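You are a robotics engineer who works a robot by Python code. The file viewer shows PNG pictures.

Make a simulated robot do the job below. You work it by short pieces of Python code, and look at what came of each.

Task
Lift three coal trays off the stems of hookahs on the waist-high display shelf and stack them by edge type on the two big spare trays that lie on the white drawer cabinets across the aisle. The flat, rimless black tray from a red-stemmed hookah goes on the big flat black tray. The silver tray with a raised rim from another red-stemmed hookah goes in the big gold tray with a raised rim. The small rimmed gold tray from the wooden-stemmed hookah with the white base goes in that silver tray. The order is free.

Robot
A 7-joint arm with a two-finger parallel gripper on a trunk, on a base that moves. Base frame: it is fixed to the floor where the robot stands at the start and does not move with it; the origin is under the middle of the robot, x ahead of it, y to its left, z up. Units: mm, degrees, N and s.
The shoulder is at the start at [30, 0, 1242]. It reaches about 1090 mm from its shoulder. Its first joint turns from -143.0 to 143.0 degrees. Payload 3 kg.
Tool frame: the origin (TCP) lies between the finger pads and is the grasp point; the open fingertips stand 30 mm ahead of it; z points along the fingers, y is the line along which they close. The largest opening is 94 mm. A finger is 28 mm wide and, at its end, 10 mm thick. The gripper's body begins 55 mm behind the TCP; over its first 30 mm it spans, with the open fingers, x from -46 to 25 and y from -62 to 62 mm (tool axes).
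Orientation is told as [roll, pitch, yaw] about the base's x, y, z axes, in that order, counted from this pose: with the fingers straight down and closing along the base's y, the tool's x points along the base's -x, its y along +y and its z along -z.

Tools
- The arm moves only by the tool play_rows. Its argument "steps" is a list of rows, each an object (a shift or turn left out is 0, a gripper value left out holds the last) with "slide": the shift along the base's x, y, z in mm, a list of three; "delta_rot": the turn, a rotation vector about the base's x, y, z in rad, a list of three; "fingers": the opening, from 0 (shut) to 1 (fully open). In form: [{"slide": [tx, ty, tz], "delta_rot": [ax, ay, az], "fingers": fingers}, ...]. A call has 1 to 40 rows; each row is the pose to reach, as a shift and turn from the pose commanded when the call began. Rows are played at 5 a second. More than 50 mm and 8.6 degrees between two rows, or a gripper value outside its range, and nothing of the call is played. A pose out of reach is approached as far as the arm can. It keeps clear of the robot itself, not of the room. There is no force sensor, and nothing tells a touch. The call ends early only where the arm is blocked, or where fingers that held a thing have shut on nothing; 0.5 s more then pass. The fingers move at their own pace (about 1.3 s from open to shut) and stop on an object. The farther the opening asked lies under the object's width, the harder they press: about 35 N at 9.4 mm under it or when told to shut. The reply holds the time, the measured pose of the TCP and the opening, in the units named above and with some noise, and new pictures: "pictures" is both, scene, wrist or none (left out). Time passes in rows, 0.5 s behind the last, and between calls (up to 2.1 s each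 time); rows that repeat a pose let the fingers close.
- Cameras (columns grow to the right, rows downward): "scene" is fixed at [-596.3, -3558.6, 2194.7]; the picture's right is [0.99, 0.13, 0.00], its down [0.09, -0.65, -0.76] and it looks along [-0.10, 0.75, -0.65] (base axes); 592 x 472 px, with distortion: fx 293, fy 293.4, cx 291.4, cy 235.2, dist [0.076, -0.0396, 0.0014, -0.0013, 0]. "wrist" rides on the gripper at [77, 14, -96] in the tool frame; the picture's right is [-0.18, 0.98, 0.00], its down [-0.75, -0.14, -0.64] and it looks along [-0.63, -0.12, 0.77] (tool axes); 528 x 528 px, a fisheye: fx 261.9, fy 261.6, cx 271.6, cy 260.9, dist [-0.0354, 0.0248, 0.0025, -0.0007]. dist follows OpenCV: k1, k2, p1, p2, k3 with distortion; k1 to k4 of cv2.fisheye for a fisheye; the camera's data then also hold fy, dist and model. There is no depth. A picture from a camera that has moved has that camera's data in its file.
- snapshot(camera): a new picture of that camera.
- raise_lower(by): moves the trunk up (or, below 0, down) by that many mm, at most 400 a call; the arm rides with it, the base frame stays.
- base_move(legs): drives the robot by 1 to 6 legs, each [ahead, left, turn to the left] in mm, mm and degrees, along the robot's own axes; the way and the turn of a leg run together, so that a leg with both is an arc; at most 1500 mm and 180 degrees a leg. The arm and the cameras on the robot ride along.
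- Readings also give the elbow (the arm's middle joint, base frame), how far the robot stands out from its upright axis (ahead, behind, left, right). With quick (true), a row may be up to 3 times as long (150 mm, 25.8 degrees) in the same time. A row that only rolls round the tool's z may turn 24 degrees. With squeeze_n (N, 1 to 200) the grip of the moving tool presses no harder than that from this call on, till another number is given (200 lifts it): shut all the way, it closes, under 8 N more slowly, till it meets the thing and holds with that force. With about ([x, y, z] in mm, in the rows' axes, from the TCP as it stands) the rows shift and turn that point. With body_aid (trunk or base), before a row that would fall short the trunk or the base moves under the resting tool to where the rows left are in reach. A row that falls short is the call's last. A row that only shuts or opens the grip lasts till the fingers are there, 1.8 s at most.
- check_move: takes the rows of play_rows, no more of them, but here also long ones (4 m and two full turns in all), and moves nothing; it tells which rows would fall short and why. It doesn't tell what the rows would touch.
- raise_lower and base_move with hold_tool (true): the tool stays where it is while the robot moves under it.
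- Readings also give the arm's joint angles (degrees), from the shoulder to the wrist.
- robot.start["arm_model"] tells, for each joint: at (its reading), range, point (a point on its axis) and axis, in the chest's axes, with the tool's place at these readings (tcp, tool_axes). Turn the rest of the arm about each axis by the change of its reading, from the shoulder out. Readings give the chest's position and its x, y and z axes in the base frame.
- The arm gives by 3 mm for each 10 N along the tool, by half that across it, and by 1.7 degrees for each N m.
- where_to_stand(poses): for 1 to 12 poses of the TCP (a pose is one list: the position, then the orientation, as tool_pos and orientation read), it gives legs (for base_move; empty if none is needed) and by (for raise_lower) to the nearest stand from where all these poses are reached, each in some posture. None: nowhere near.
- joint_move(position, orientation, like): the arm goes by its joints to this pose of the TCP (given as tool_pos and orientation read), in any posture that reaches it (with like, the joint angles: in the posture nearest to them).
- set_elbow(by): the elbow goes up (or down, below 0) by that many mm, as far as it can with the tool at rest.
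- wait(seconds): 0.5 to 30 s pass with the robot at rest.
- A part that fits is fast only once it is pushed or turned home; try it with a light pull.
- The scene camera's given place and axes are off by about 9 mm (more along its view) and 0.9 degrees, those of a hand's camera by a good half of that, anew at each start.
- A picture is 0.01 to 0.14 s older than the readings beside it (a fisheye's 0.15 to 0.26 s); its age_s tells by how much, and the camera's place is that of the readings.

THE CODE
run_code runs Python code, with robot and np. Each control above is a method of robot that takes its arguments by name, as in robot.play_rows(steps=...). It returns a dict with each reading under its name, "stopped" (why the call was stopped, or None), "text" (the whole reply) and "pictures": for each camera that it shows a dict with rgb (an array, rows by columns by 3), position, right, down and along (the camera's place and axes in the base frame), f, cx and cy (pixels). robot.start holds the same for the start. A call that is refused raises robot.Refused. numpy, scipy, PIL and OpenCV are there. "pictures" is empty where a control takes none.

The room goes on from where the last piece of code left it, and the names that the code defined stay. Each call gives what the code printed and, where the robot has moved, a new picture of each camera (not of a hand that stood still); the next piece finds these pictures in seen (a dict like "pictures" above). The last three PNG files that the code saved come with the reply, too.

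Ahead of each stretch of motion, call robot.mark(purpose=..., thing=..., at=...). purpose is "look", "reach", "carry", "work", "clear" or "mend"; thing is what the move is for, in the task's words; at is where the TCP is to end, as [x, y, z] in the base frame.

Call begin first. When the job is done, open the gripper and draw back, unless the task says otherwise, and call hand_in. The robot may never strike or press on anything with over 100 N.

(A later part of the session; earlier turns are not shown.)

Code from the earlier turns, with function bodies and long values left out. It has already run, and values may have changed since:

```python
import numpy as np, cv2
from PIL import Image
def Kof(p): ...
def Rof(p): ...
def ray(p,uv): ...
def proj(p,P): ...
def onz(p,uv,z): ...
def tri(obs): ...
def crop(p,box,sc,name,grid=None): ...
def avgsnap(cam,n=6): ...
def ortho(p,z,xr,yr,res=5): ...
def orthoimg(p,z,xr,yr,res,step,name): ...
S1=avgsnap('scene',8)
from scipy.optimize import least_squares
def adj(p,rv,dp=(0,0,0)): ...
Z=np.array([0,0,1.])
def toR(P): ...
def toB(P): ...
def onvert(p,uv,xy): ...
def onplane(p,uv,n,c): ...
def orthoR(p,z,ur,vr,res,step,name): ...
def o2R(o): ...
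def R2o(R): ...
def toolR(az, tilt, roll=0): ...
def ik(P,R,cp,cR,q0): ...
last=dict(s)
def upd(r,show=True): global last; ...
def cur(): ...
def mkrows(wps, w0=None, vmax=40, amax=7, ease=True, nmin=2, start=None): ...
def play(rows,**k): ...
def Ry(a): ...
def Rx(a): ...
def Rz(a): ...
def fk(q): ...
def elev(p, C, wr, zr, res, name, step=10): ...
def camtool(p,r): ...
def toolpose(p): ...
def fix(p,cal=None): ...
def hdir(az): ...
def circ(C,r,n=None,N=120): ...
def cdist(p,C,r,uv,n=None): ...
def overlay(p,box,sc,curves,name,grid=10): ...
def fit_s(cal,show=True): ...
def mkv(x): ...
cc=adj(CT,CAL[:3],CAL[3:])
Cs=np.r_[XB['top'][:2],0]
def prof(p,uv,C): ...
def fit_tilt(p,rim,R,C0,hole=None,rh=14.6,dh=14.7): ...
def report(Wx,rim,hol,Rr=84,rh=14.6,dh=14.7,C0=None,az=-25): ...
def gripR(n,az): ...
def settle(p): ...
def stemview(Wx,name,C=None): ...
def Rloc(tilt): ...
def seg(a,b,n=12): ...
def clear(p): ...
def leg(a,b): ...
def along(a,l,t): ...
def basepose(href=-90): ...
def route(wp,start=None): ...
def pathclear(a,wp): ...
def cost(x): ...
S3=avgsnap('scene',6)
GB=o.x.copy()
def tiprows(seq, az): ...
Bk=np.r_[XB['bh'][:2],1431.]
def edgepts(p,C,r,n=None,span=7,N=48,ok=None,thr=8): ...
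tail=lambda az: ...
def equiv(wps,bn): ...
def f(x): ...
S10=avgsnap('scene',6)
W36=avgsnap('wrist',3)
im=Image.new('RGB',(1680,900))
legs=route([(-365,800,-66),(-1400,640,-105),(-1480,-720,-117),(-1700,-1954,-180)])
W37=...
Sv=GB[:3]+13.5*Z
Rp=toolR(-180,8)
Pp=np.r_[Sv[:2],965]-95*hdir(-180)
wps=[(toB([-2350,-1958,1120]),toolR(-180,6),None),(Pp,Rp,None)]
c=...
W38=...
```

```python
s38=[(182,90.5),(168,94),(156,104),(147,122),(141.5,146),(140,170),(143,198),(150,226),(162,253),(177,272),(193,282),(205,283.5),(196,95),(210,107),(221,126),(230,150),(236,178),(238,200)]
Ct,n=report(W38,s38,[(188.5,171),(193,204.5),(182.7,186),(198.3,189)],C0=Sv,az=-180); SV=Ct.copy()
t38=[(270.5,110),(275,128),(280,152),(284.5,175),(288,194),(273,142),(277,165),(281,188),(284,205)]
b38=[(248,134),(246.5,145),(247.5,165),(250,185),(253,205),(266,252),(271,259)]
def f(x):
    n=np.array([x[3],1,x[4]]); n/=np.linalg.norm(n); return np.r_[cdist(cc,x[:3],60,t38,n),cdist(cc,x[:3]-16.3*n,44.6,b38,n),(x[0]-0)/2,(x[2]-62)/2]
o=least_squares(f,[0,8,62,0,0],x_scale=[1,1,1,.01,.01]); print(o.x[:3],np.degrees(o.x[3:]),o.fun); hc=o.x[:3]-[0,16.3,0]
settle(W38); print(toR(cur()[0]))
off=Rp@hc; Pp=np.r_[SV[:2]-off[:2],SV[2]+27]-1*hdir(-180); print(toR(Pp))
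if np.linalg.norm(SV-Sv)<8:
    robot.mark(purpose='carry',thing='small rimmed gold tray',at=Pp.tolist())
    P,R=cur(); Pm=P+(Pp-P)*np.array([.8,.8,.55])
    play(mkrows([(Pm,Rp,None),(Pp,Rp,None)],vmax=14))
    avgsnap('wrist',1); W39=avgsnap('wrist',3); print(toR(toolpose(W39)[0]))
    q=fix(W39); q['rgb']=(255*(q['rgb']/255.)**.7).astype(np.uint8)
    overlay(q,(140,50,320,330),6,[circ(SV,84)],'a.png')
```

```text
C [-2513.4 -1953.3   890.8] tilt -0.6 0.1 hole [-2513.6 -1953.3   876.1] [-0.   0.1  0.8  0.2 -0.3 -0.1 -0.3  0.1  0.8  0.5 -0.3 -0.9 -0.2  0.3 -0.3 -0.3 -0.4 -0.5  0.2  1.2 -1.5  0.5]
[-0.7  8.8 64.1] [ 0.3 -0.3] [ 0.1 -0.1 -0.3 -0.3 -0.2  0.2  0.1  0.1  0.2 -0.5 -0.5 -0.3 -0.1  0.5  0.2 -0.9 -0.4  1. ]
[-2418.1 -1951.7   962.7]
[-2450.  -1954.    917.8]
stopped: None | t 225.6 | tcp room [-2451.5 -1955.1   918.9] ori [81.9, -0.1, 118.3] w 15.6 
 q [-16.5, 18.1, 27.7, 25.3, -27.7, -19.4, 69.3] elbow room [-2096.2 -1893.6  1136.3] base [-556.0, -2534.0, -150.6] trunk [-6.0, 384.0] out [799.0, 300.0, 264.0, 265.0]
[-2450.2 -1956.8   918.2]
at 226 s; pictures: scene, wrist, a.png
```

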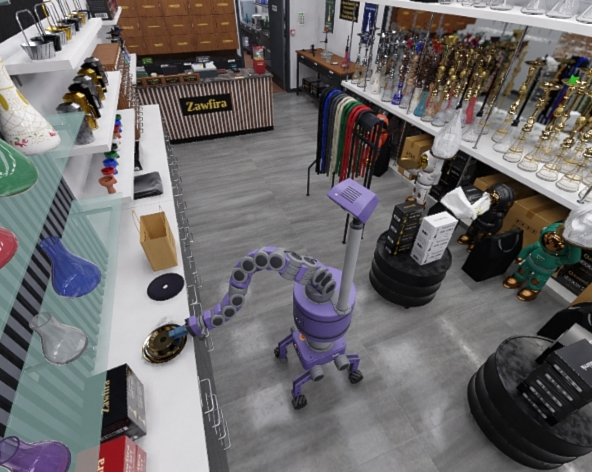

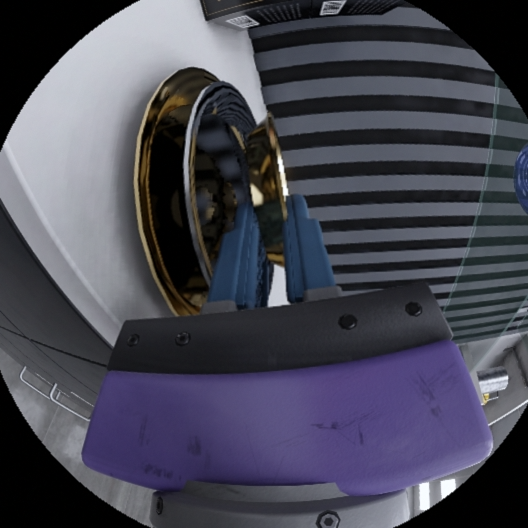

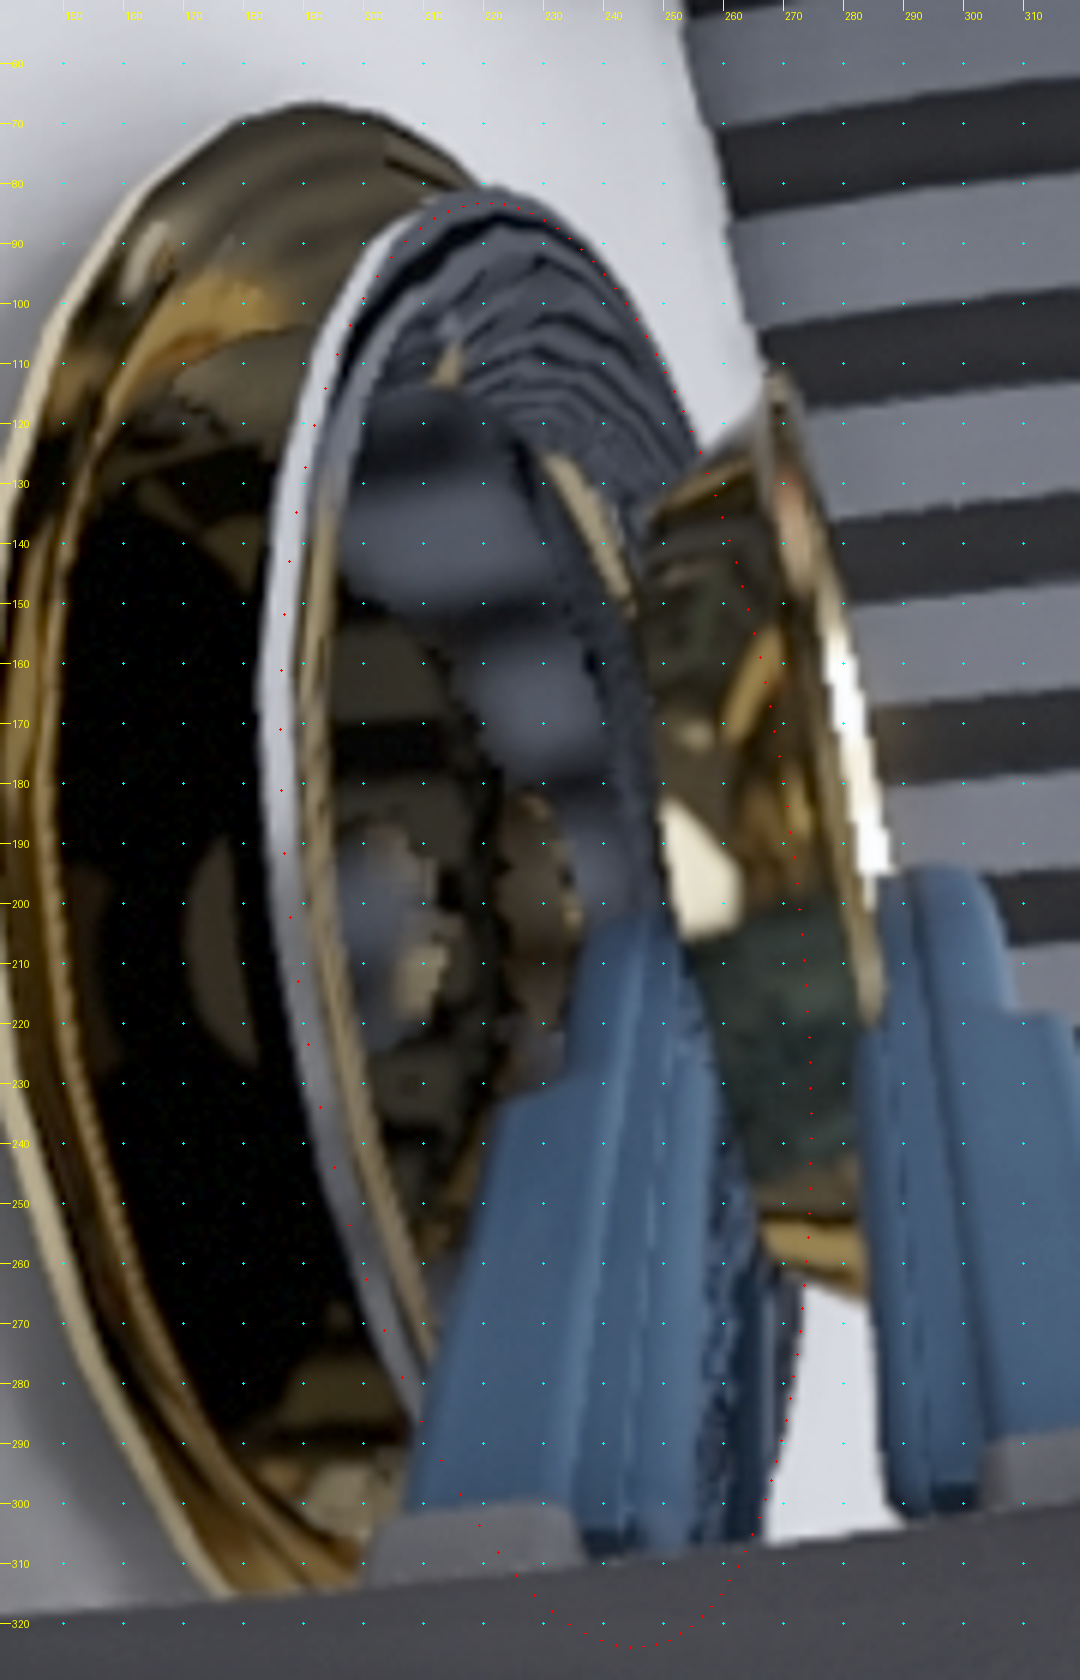

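```python
settle(W39)
rows=tiprows([(-1,-3,8.5,15.6),(-1.5,-3,10,20),(-2,-3,13,25),(-2.5,-3,16,30)],-180); rows[0].pop('fingers')
play(rows)
avgsnap('wrist',2); W40=avgsnap('wrist',3); S12=avgsnap('scene',3); print(toR(toolpose(W40)[0]))
q=fix(W40); q['rgb']=(255*(q['rgb']/255.)**.7).astype(np.uint8)
overlay(q,(150,70,330,320),6,[circ(SV,84)],'a.png'); crop(S12,(125,300,225,380),10,'b.png',10)
```

```text
stopped: None | t 226.9 | tcp room [-2452.8 -1955.    925.8] ori [74.0, 0.1, 118.2] w 30.0 
 q [-17.5, 16.5, 27.8, 24.7, -21.1, -15.0, 64.6] elbow room [-2089.7 -1892.1  1164.5] base [-555.9, -2534.0, -150.6] trunk [-6.0, 384.0] out [804.0, 300.0, 264.0, 265.0]
[-2451.6 -1955.4   925.5]
at 227 s; pictures: scene, wrist, a.png, b.png
```

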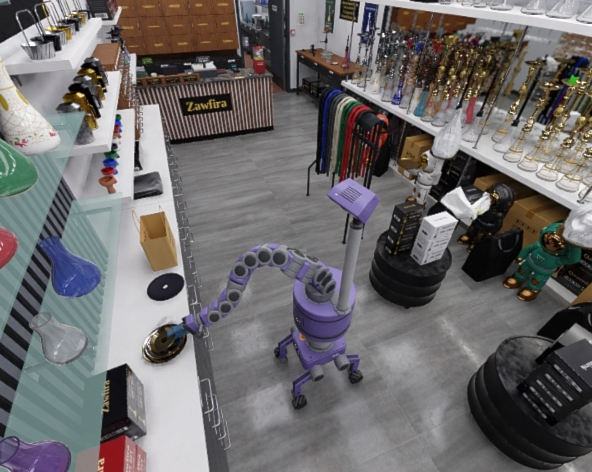

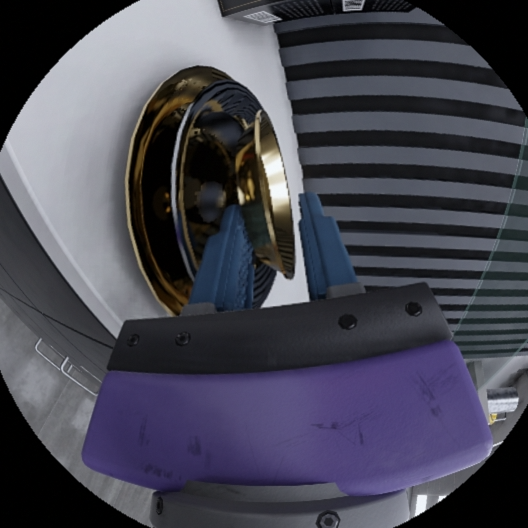

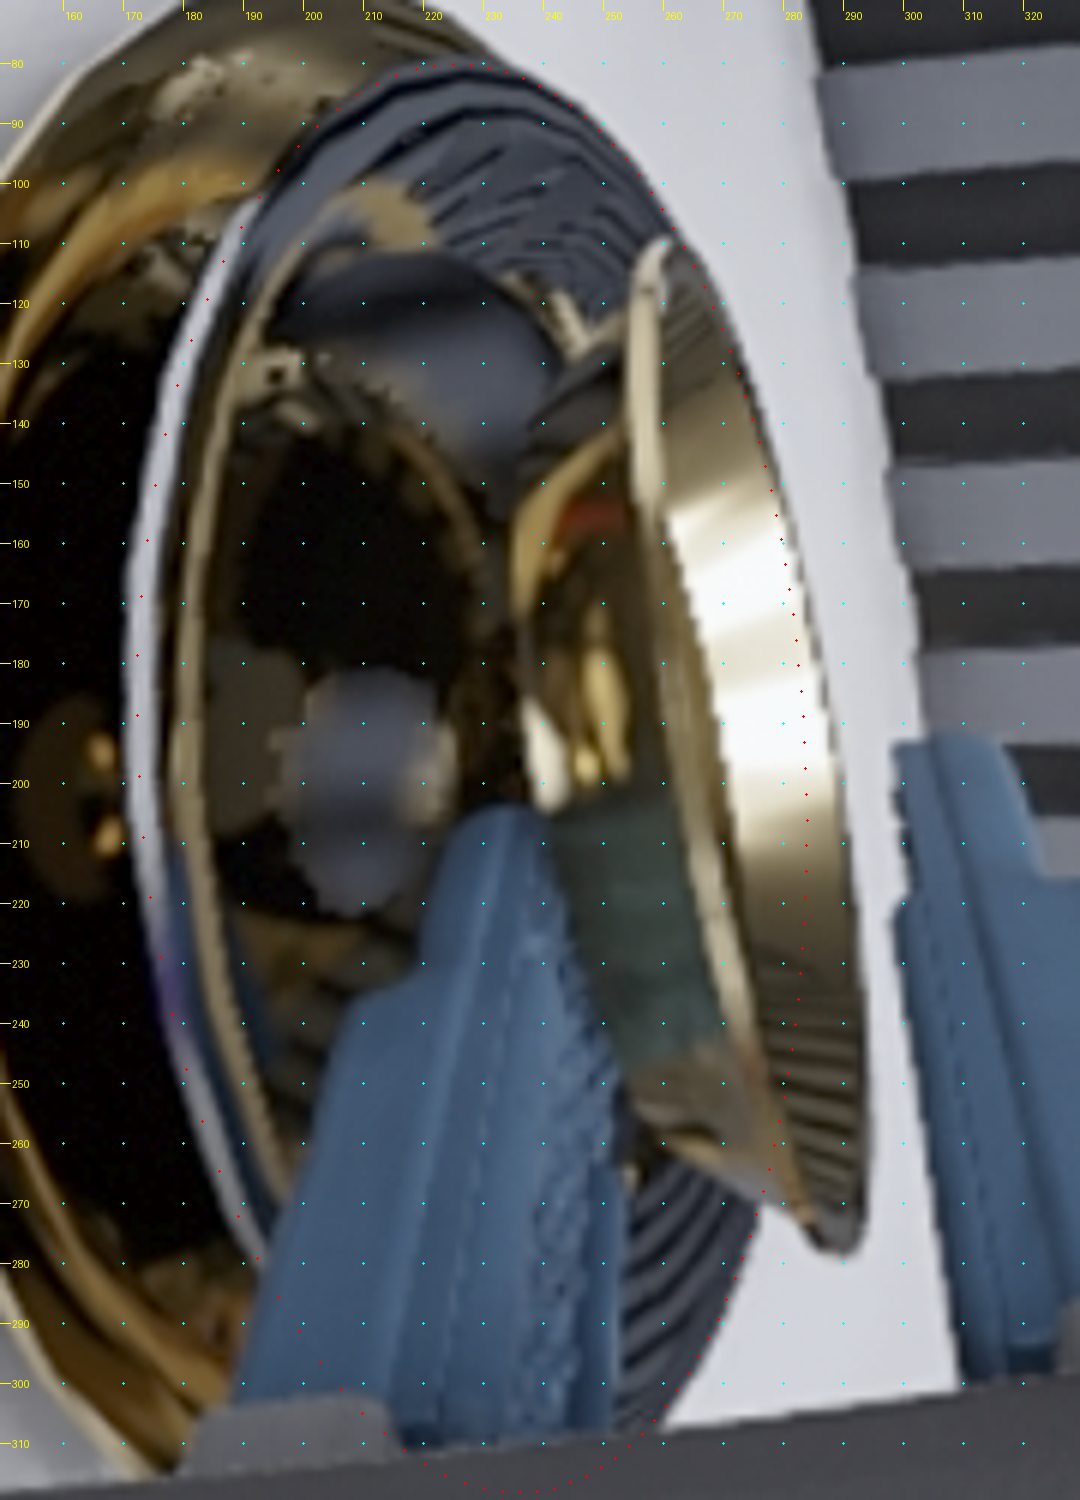

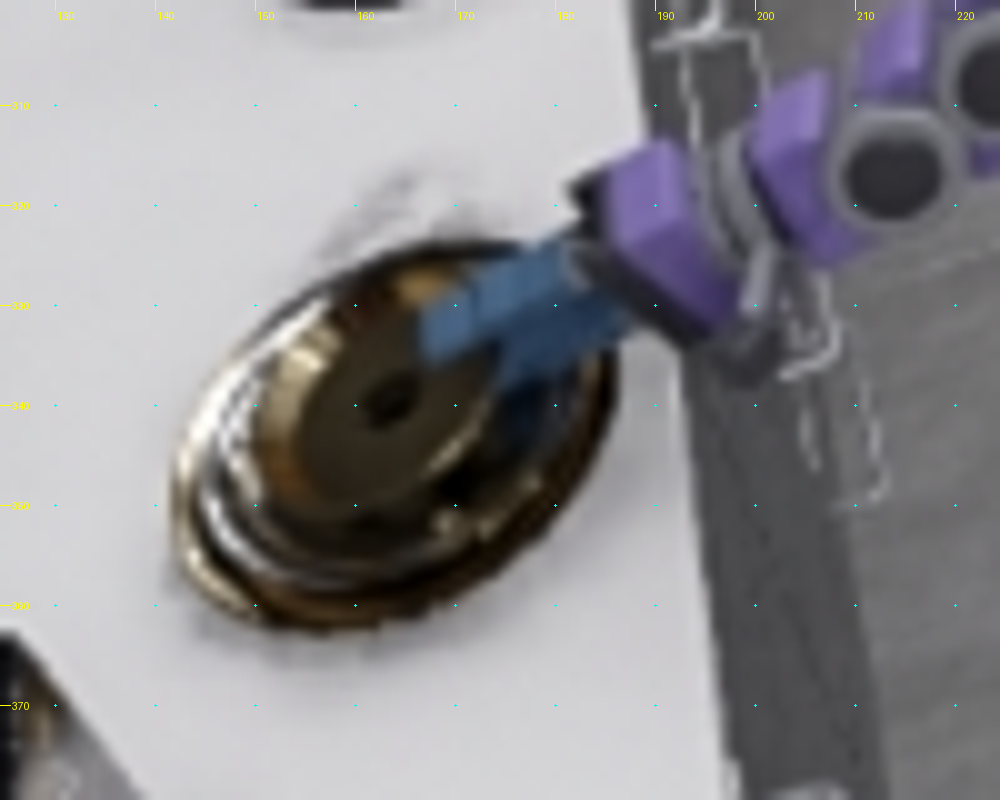

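```python
g40=[(260.5,109),(268,119),(275,138),(282,162),(287,188),(291.5,215),(294.5,245),(294,270),(289.5,279),(256,122),(256.5,145),(260,175),(264.5,205),(271,235),(280,265)]
Ct,n=report(W40,g40,None,Rr=60,dh=16.3,C0=SV+25*Z,az=-180)
e=gripR(n,-180)[:,2]; print('far corner',toR(Ct+44.6*e-16.3*n),'near',toR(Ct-44.6*e-16.3*n),'silver',toR(SV))
P,R=toolpose(W40); print('tip inner',toR(P+R@[0,-15,30]),'outer',toR(P+R@[0,-25,30]))
```

```text
C [-2518.3 -1953.    910.9] tilt 11.5 2.1 hole [-2515.  -1952.4   894.9] [ 0.2 -0.2 -0.4  0.1 -0.2  0.1  0.4  0.3 -0.2 -0.2 -0.3 -0.4  0.2  0.3  0.4]
far corner [-2558.7 -1952.1   886. ] near [-2471.3 -1952.7   903.8] silver [-2513.4 -1953.3   890.8]
tip inner [-2476.4 -1955.5   902.9] outer [-2473.6 -1955.5   893.3]
at 227 s; pictures: none, as the robot has not moved
```

```python
settle(W40)
seq=[(-1,-.3,21,35),(-2.5,-.8,26,40),(-5,-1.2,31,43),(-8,-1.5,35,44),(-11,-1.8,37,44),(-14,-1.8,38,44),(-17,-1.8,38,44),(-21,-1.8,38,44),(-26,-1.5,38,44),(-33,0,38,44),(-45,7,38,46),(-63,22,38,52),(-85,41,38,60),(-105,58,38,66),(-115,66,38,70)]
rows=tiprows(seq,-180); c=robot.check_move(steps=rows); print(c['text'])
robot.mark(purpose='clear',thing='small rimmed gold tray',at=(cur()[0]+rows[-1]['slide']).tolist())
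if c['text'].startswith('every'):
    play(rows); avgsnap('wrist',2); W41=avgsnap('wrist',3); S13=avgsnap('scene',6)
    q=fix(W41); q['rgb']=(255*(q['rgb']/255.)**.7).astype(np.uint8)
    crop(q,(170,50,340,250),7,'a.png',10); crop(S13,(125,255,225,380),9,'b.png',10)
```

```text
every row is in reach
stopped: None | t 230.4 | tcp room [-2360.1 -1956.7  1015.6] ori [52.0, 0.1, 118.2] w 70.4 
 q [-2.1, 8.8, 8.4, 28.4, 23.3, -4.8, 52.9] elbow room [-2024.1 -1928.1  1328.7] base [-555.9, -2533.9, -150.6] trunk [-6.0, 384.0] out [727.0, 300.0, 264.0, 265.0]
at 230 s; pictures: scene, wrist, a.png, b.png
```

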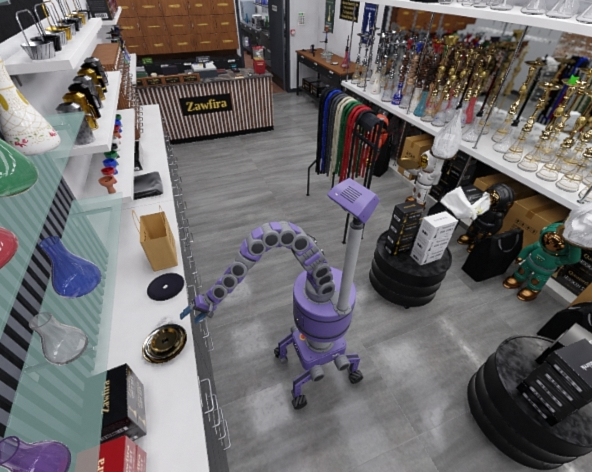

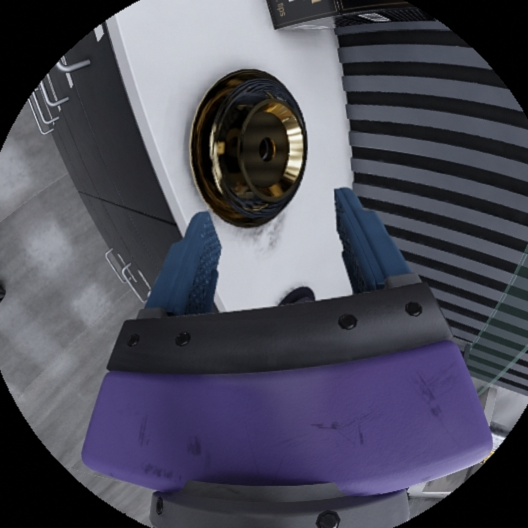

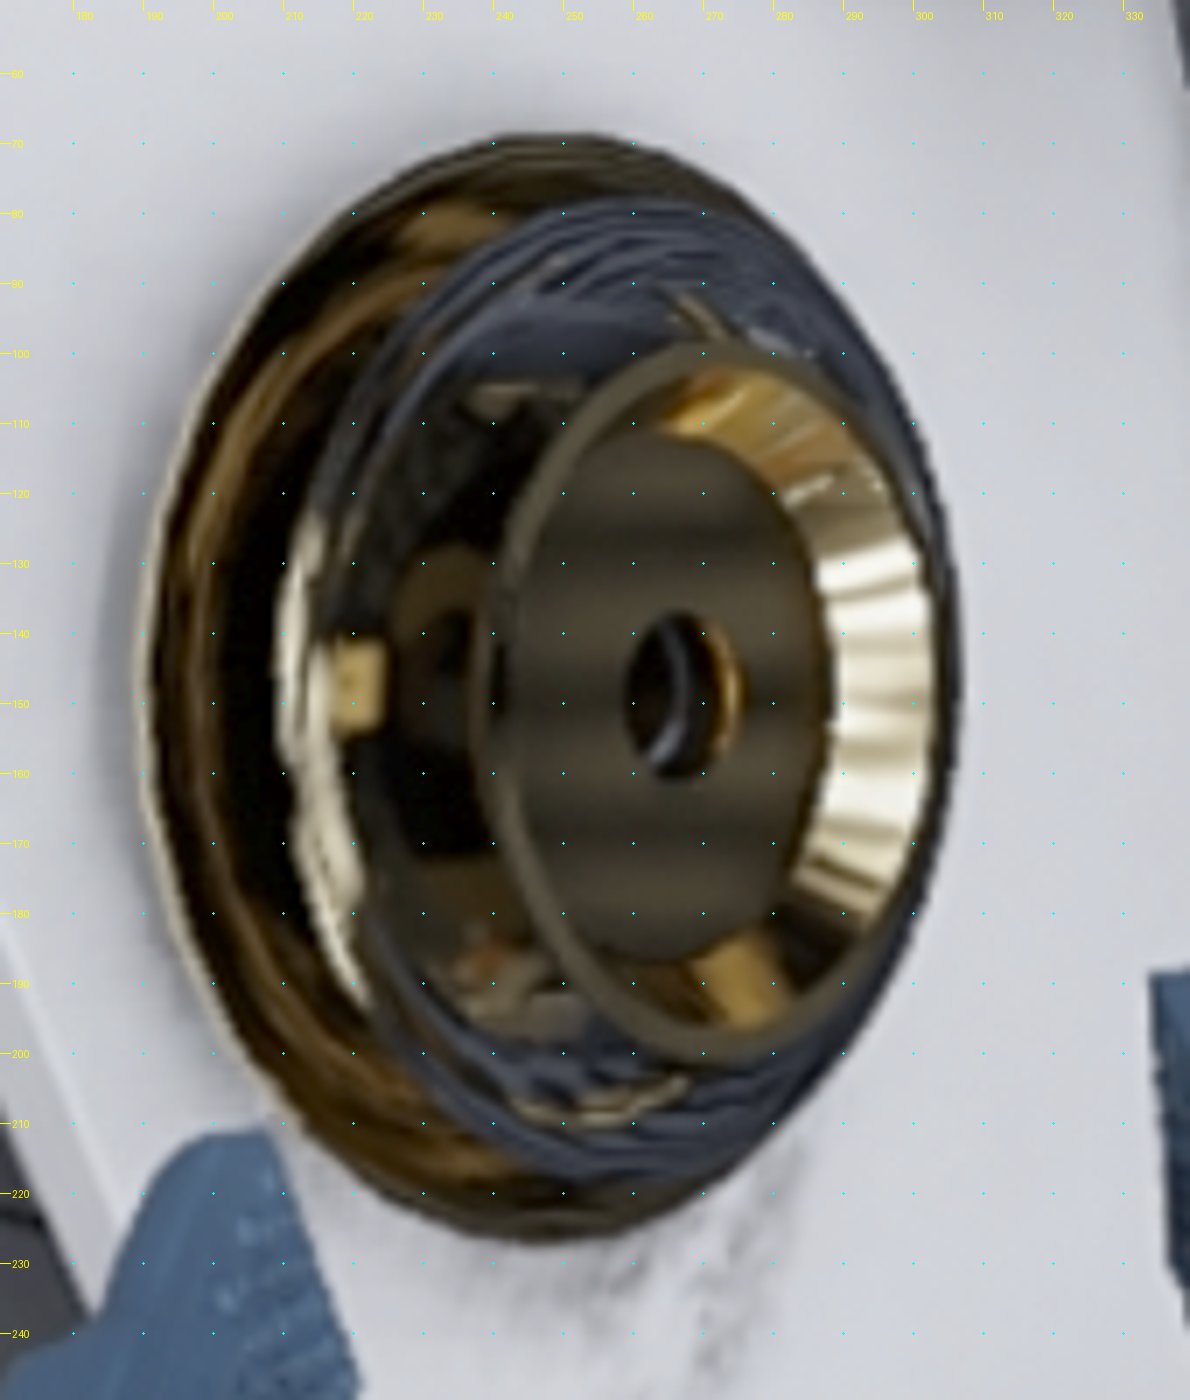

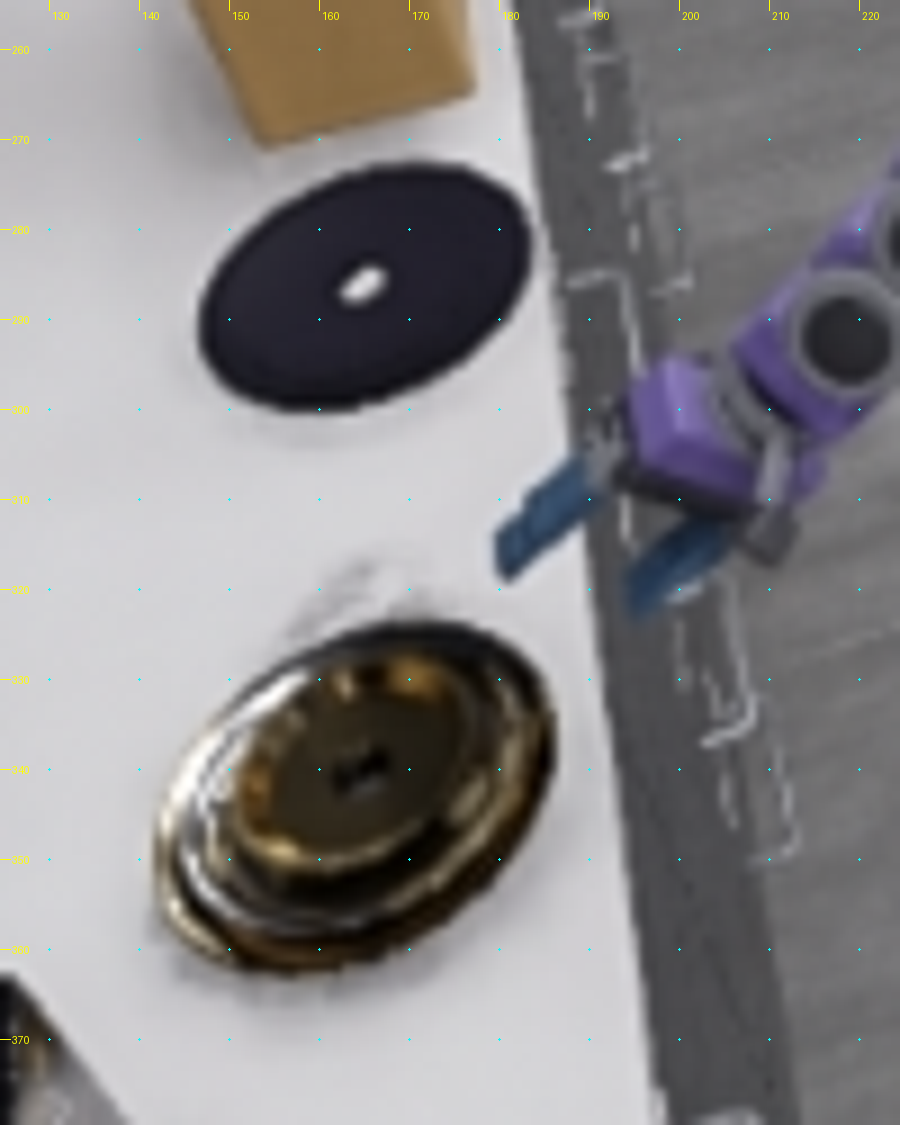

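```python
report(W41,[(273,98),(258,103),(246,117),(239,137),(238,155),(243,177),(255,194),(271,201),(287,194),(299,175),(304,148),(299,122),(288,104)],[(266.5,137),(266,161),(258.7,149)],Rr=60,C0=SV+12*Z,az=-180)
report(W41,[(263,78),(243,82),(226,96),(214,120),(209,147),(212,175),(222,197),(239,213),(259,218),(279,210),(296,190),(307,148),(301,113),(285,87)],None,C0=SV,az=-180)
report(W41,[(250,68.3),(225,75),(204,96),(191,128),(188.5,150),(194,182),(207,206),(226,222),(247,227.5),(268,221),(270,73.5)],None,Rr=99,C0=GB[:3],az=-180)
def nrm(im):
    g=np.log(im.astype(np.float32).mean(2)+15); return g-cv2.GaussianBlur(g,(0,0),4)
d=np.clip(np.abs(nrm(S13['rgb'])-nrm(S1['rgb']))*400,0,255).astype(np.uint8)
Image.fromarray(d).resize((1184,944)).save('a.png')
im=Image.new('RGB',(1680,1020)); im.paste(crop(S3,(290,70,430,240),6,None),(0,0)); im.paste(crop(S13,(290,70,430,240),6,None),(840,0)); im.save('b.png')
```

```text
C [-2512.7 -1952.    901.3] tilt 1.0 -0.2 hole [-2512.4 -1952.    886.6] [ 0.1 -0.3 -0.2  0.2  0.4  0.2 -0.4  0.2  0.2 -0.1 -0.2 -0.6  0.4  0.  -0.2 -0.8]
C [-2512.4 -1953.6   889.6] tilt -0.7 -0.8 hole [-2512.5 -1953.8   874.9] [ 0.  -0.   0.1 -0.5  0.   0.4  0.2 -0.4 -0.1  0.   0.3  0.1 -0.7  0.5]
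C [-2515.5 -1952.9   874.8] tilt -1.5 -0.3 hole [-2515.9 -1953.    860.1] [ 0.1  0.2 -0.3 -0.2  0.3  0.2 -0.1 -0.3  0.3 -0.1 -0.1]
at 230 s; pictures: a.png, b.png
```

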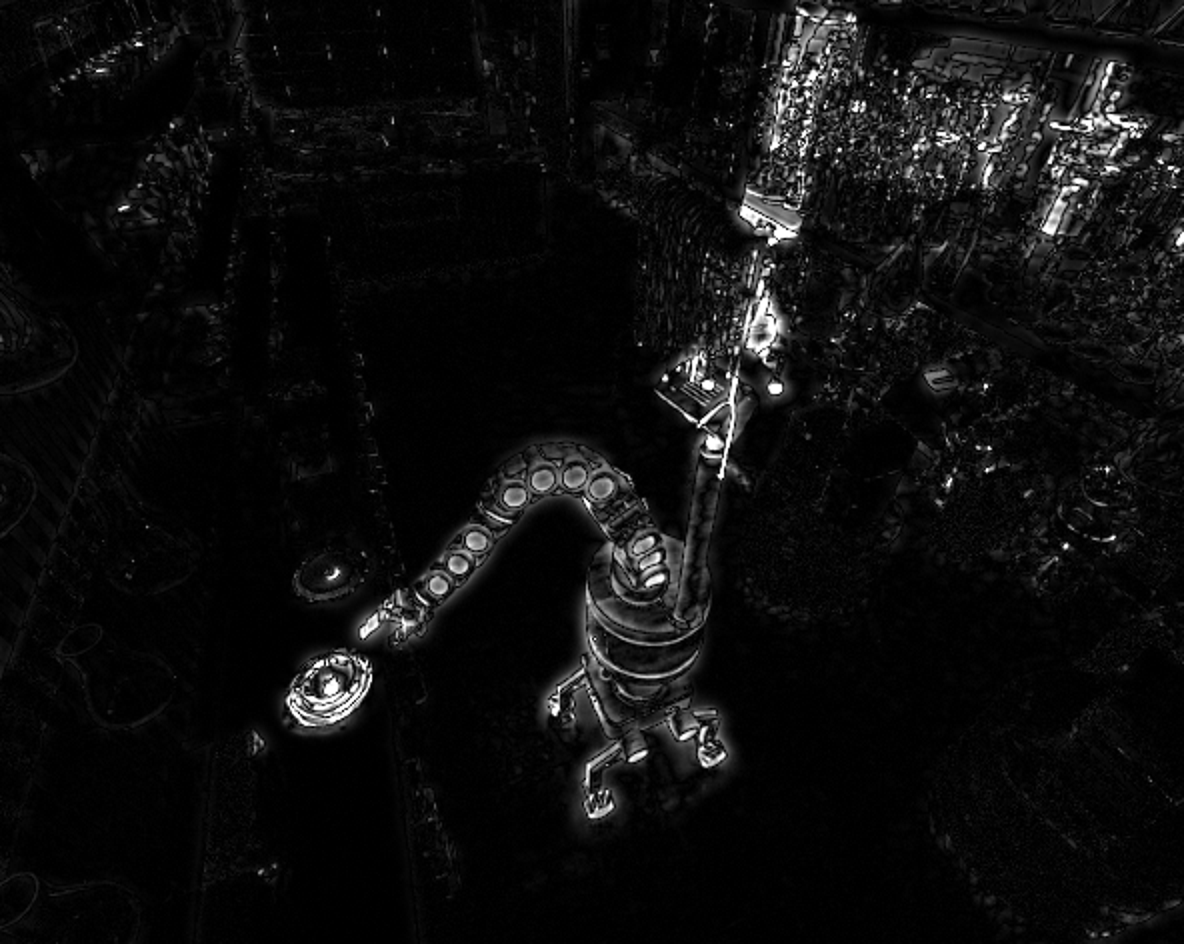

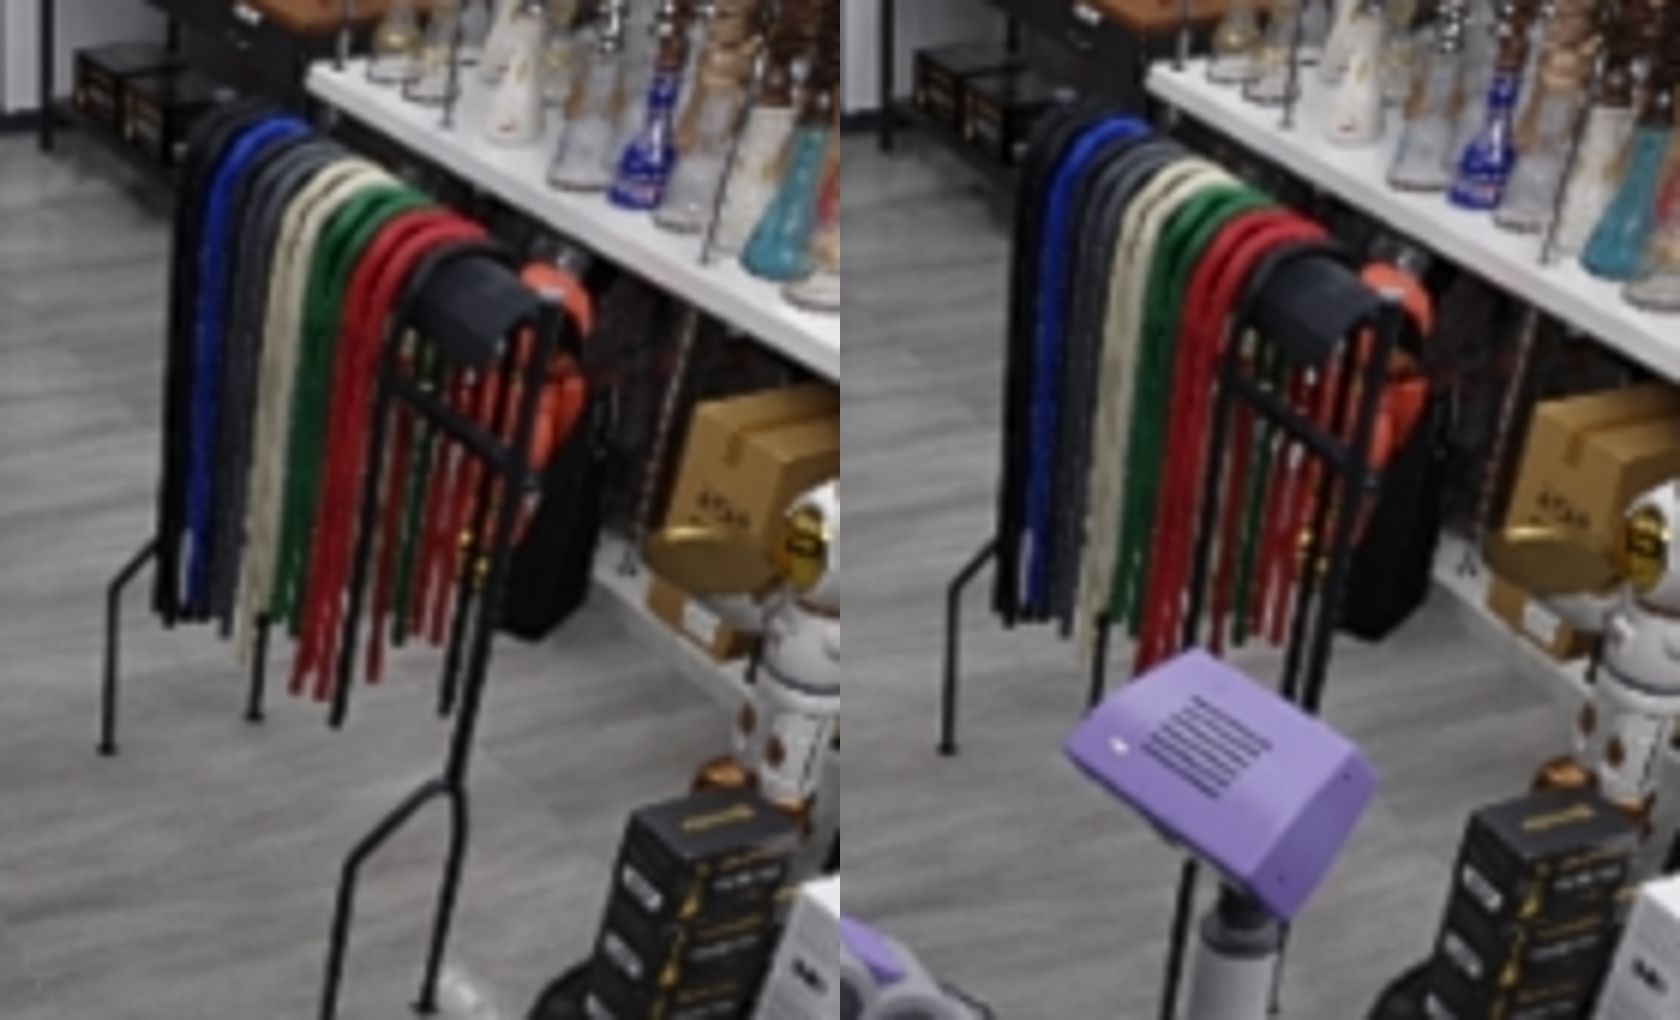

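Request:
hand_in()

```text
Handed in.
```

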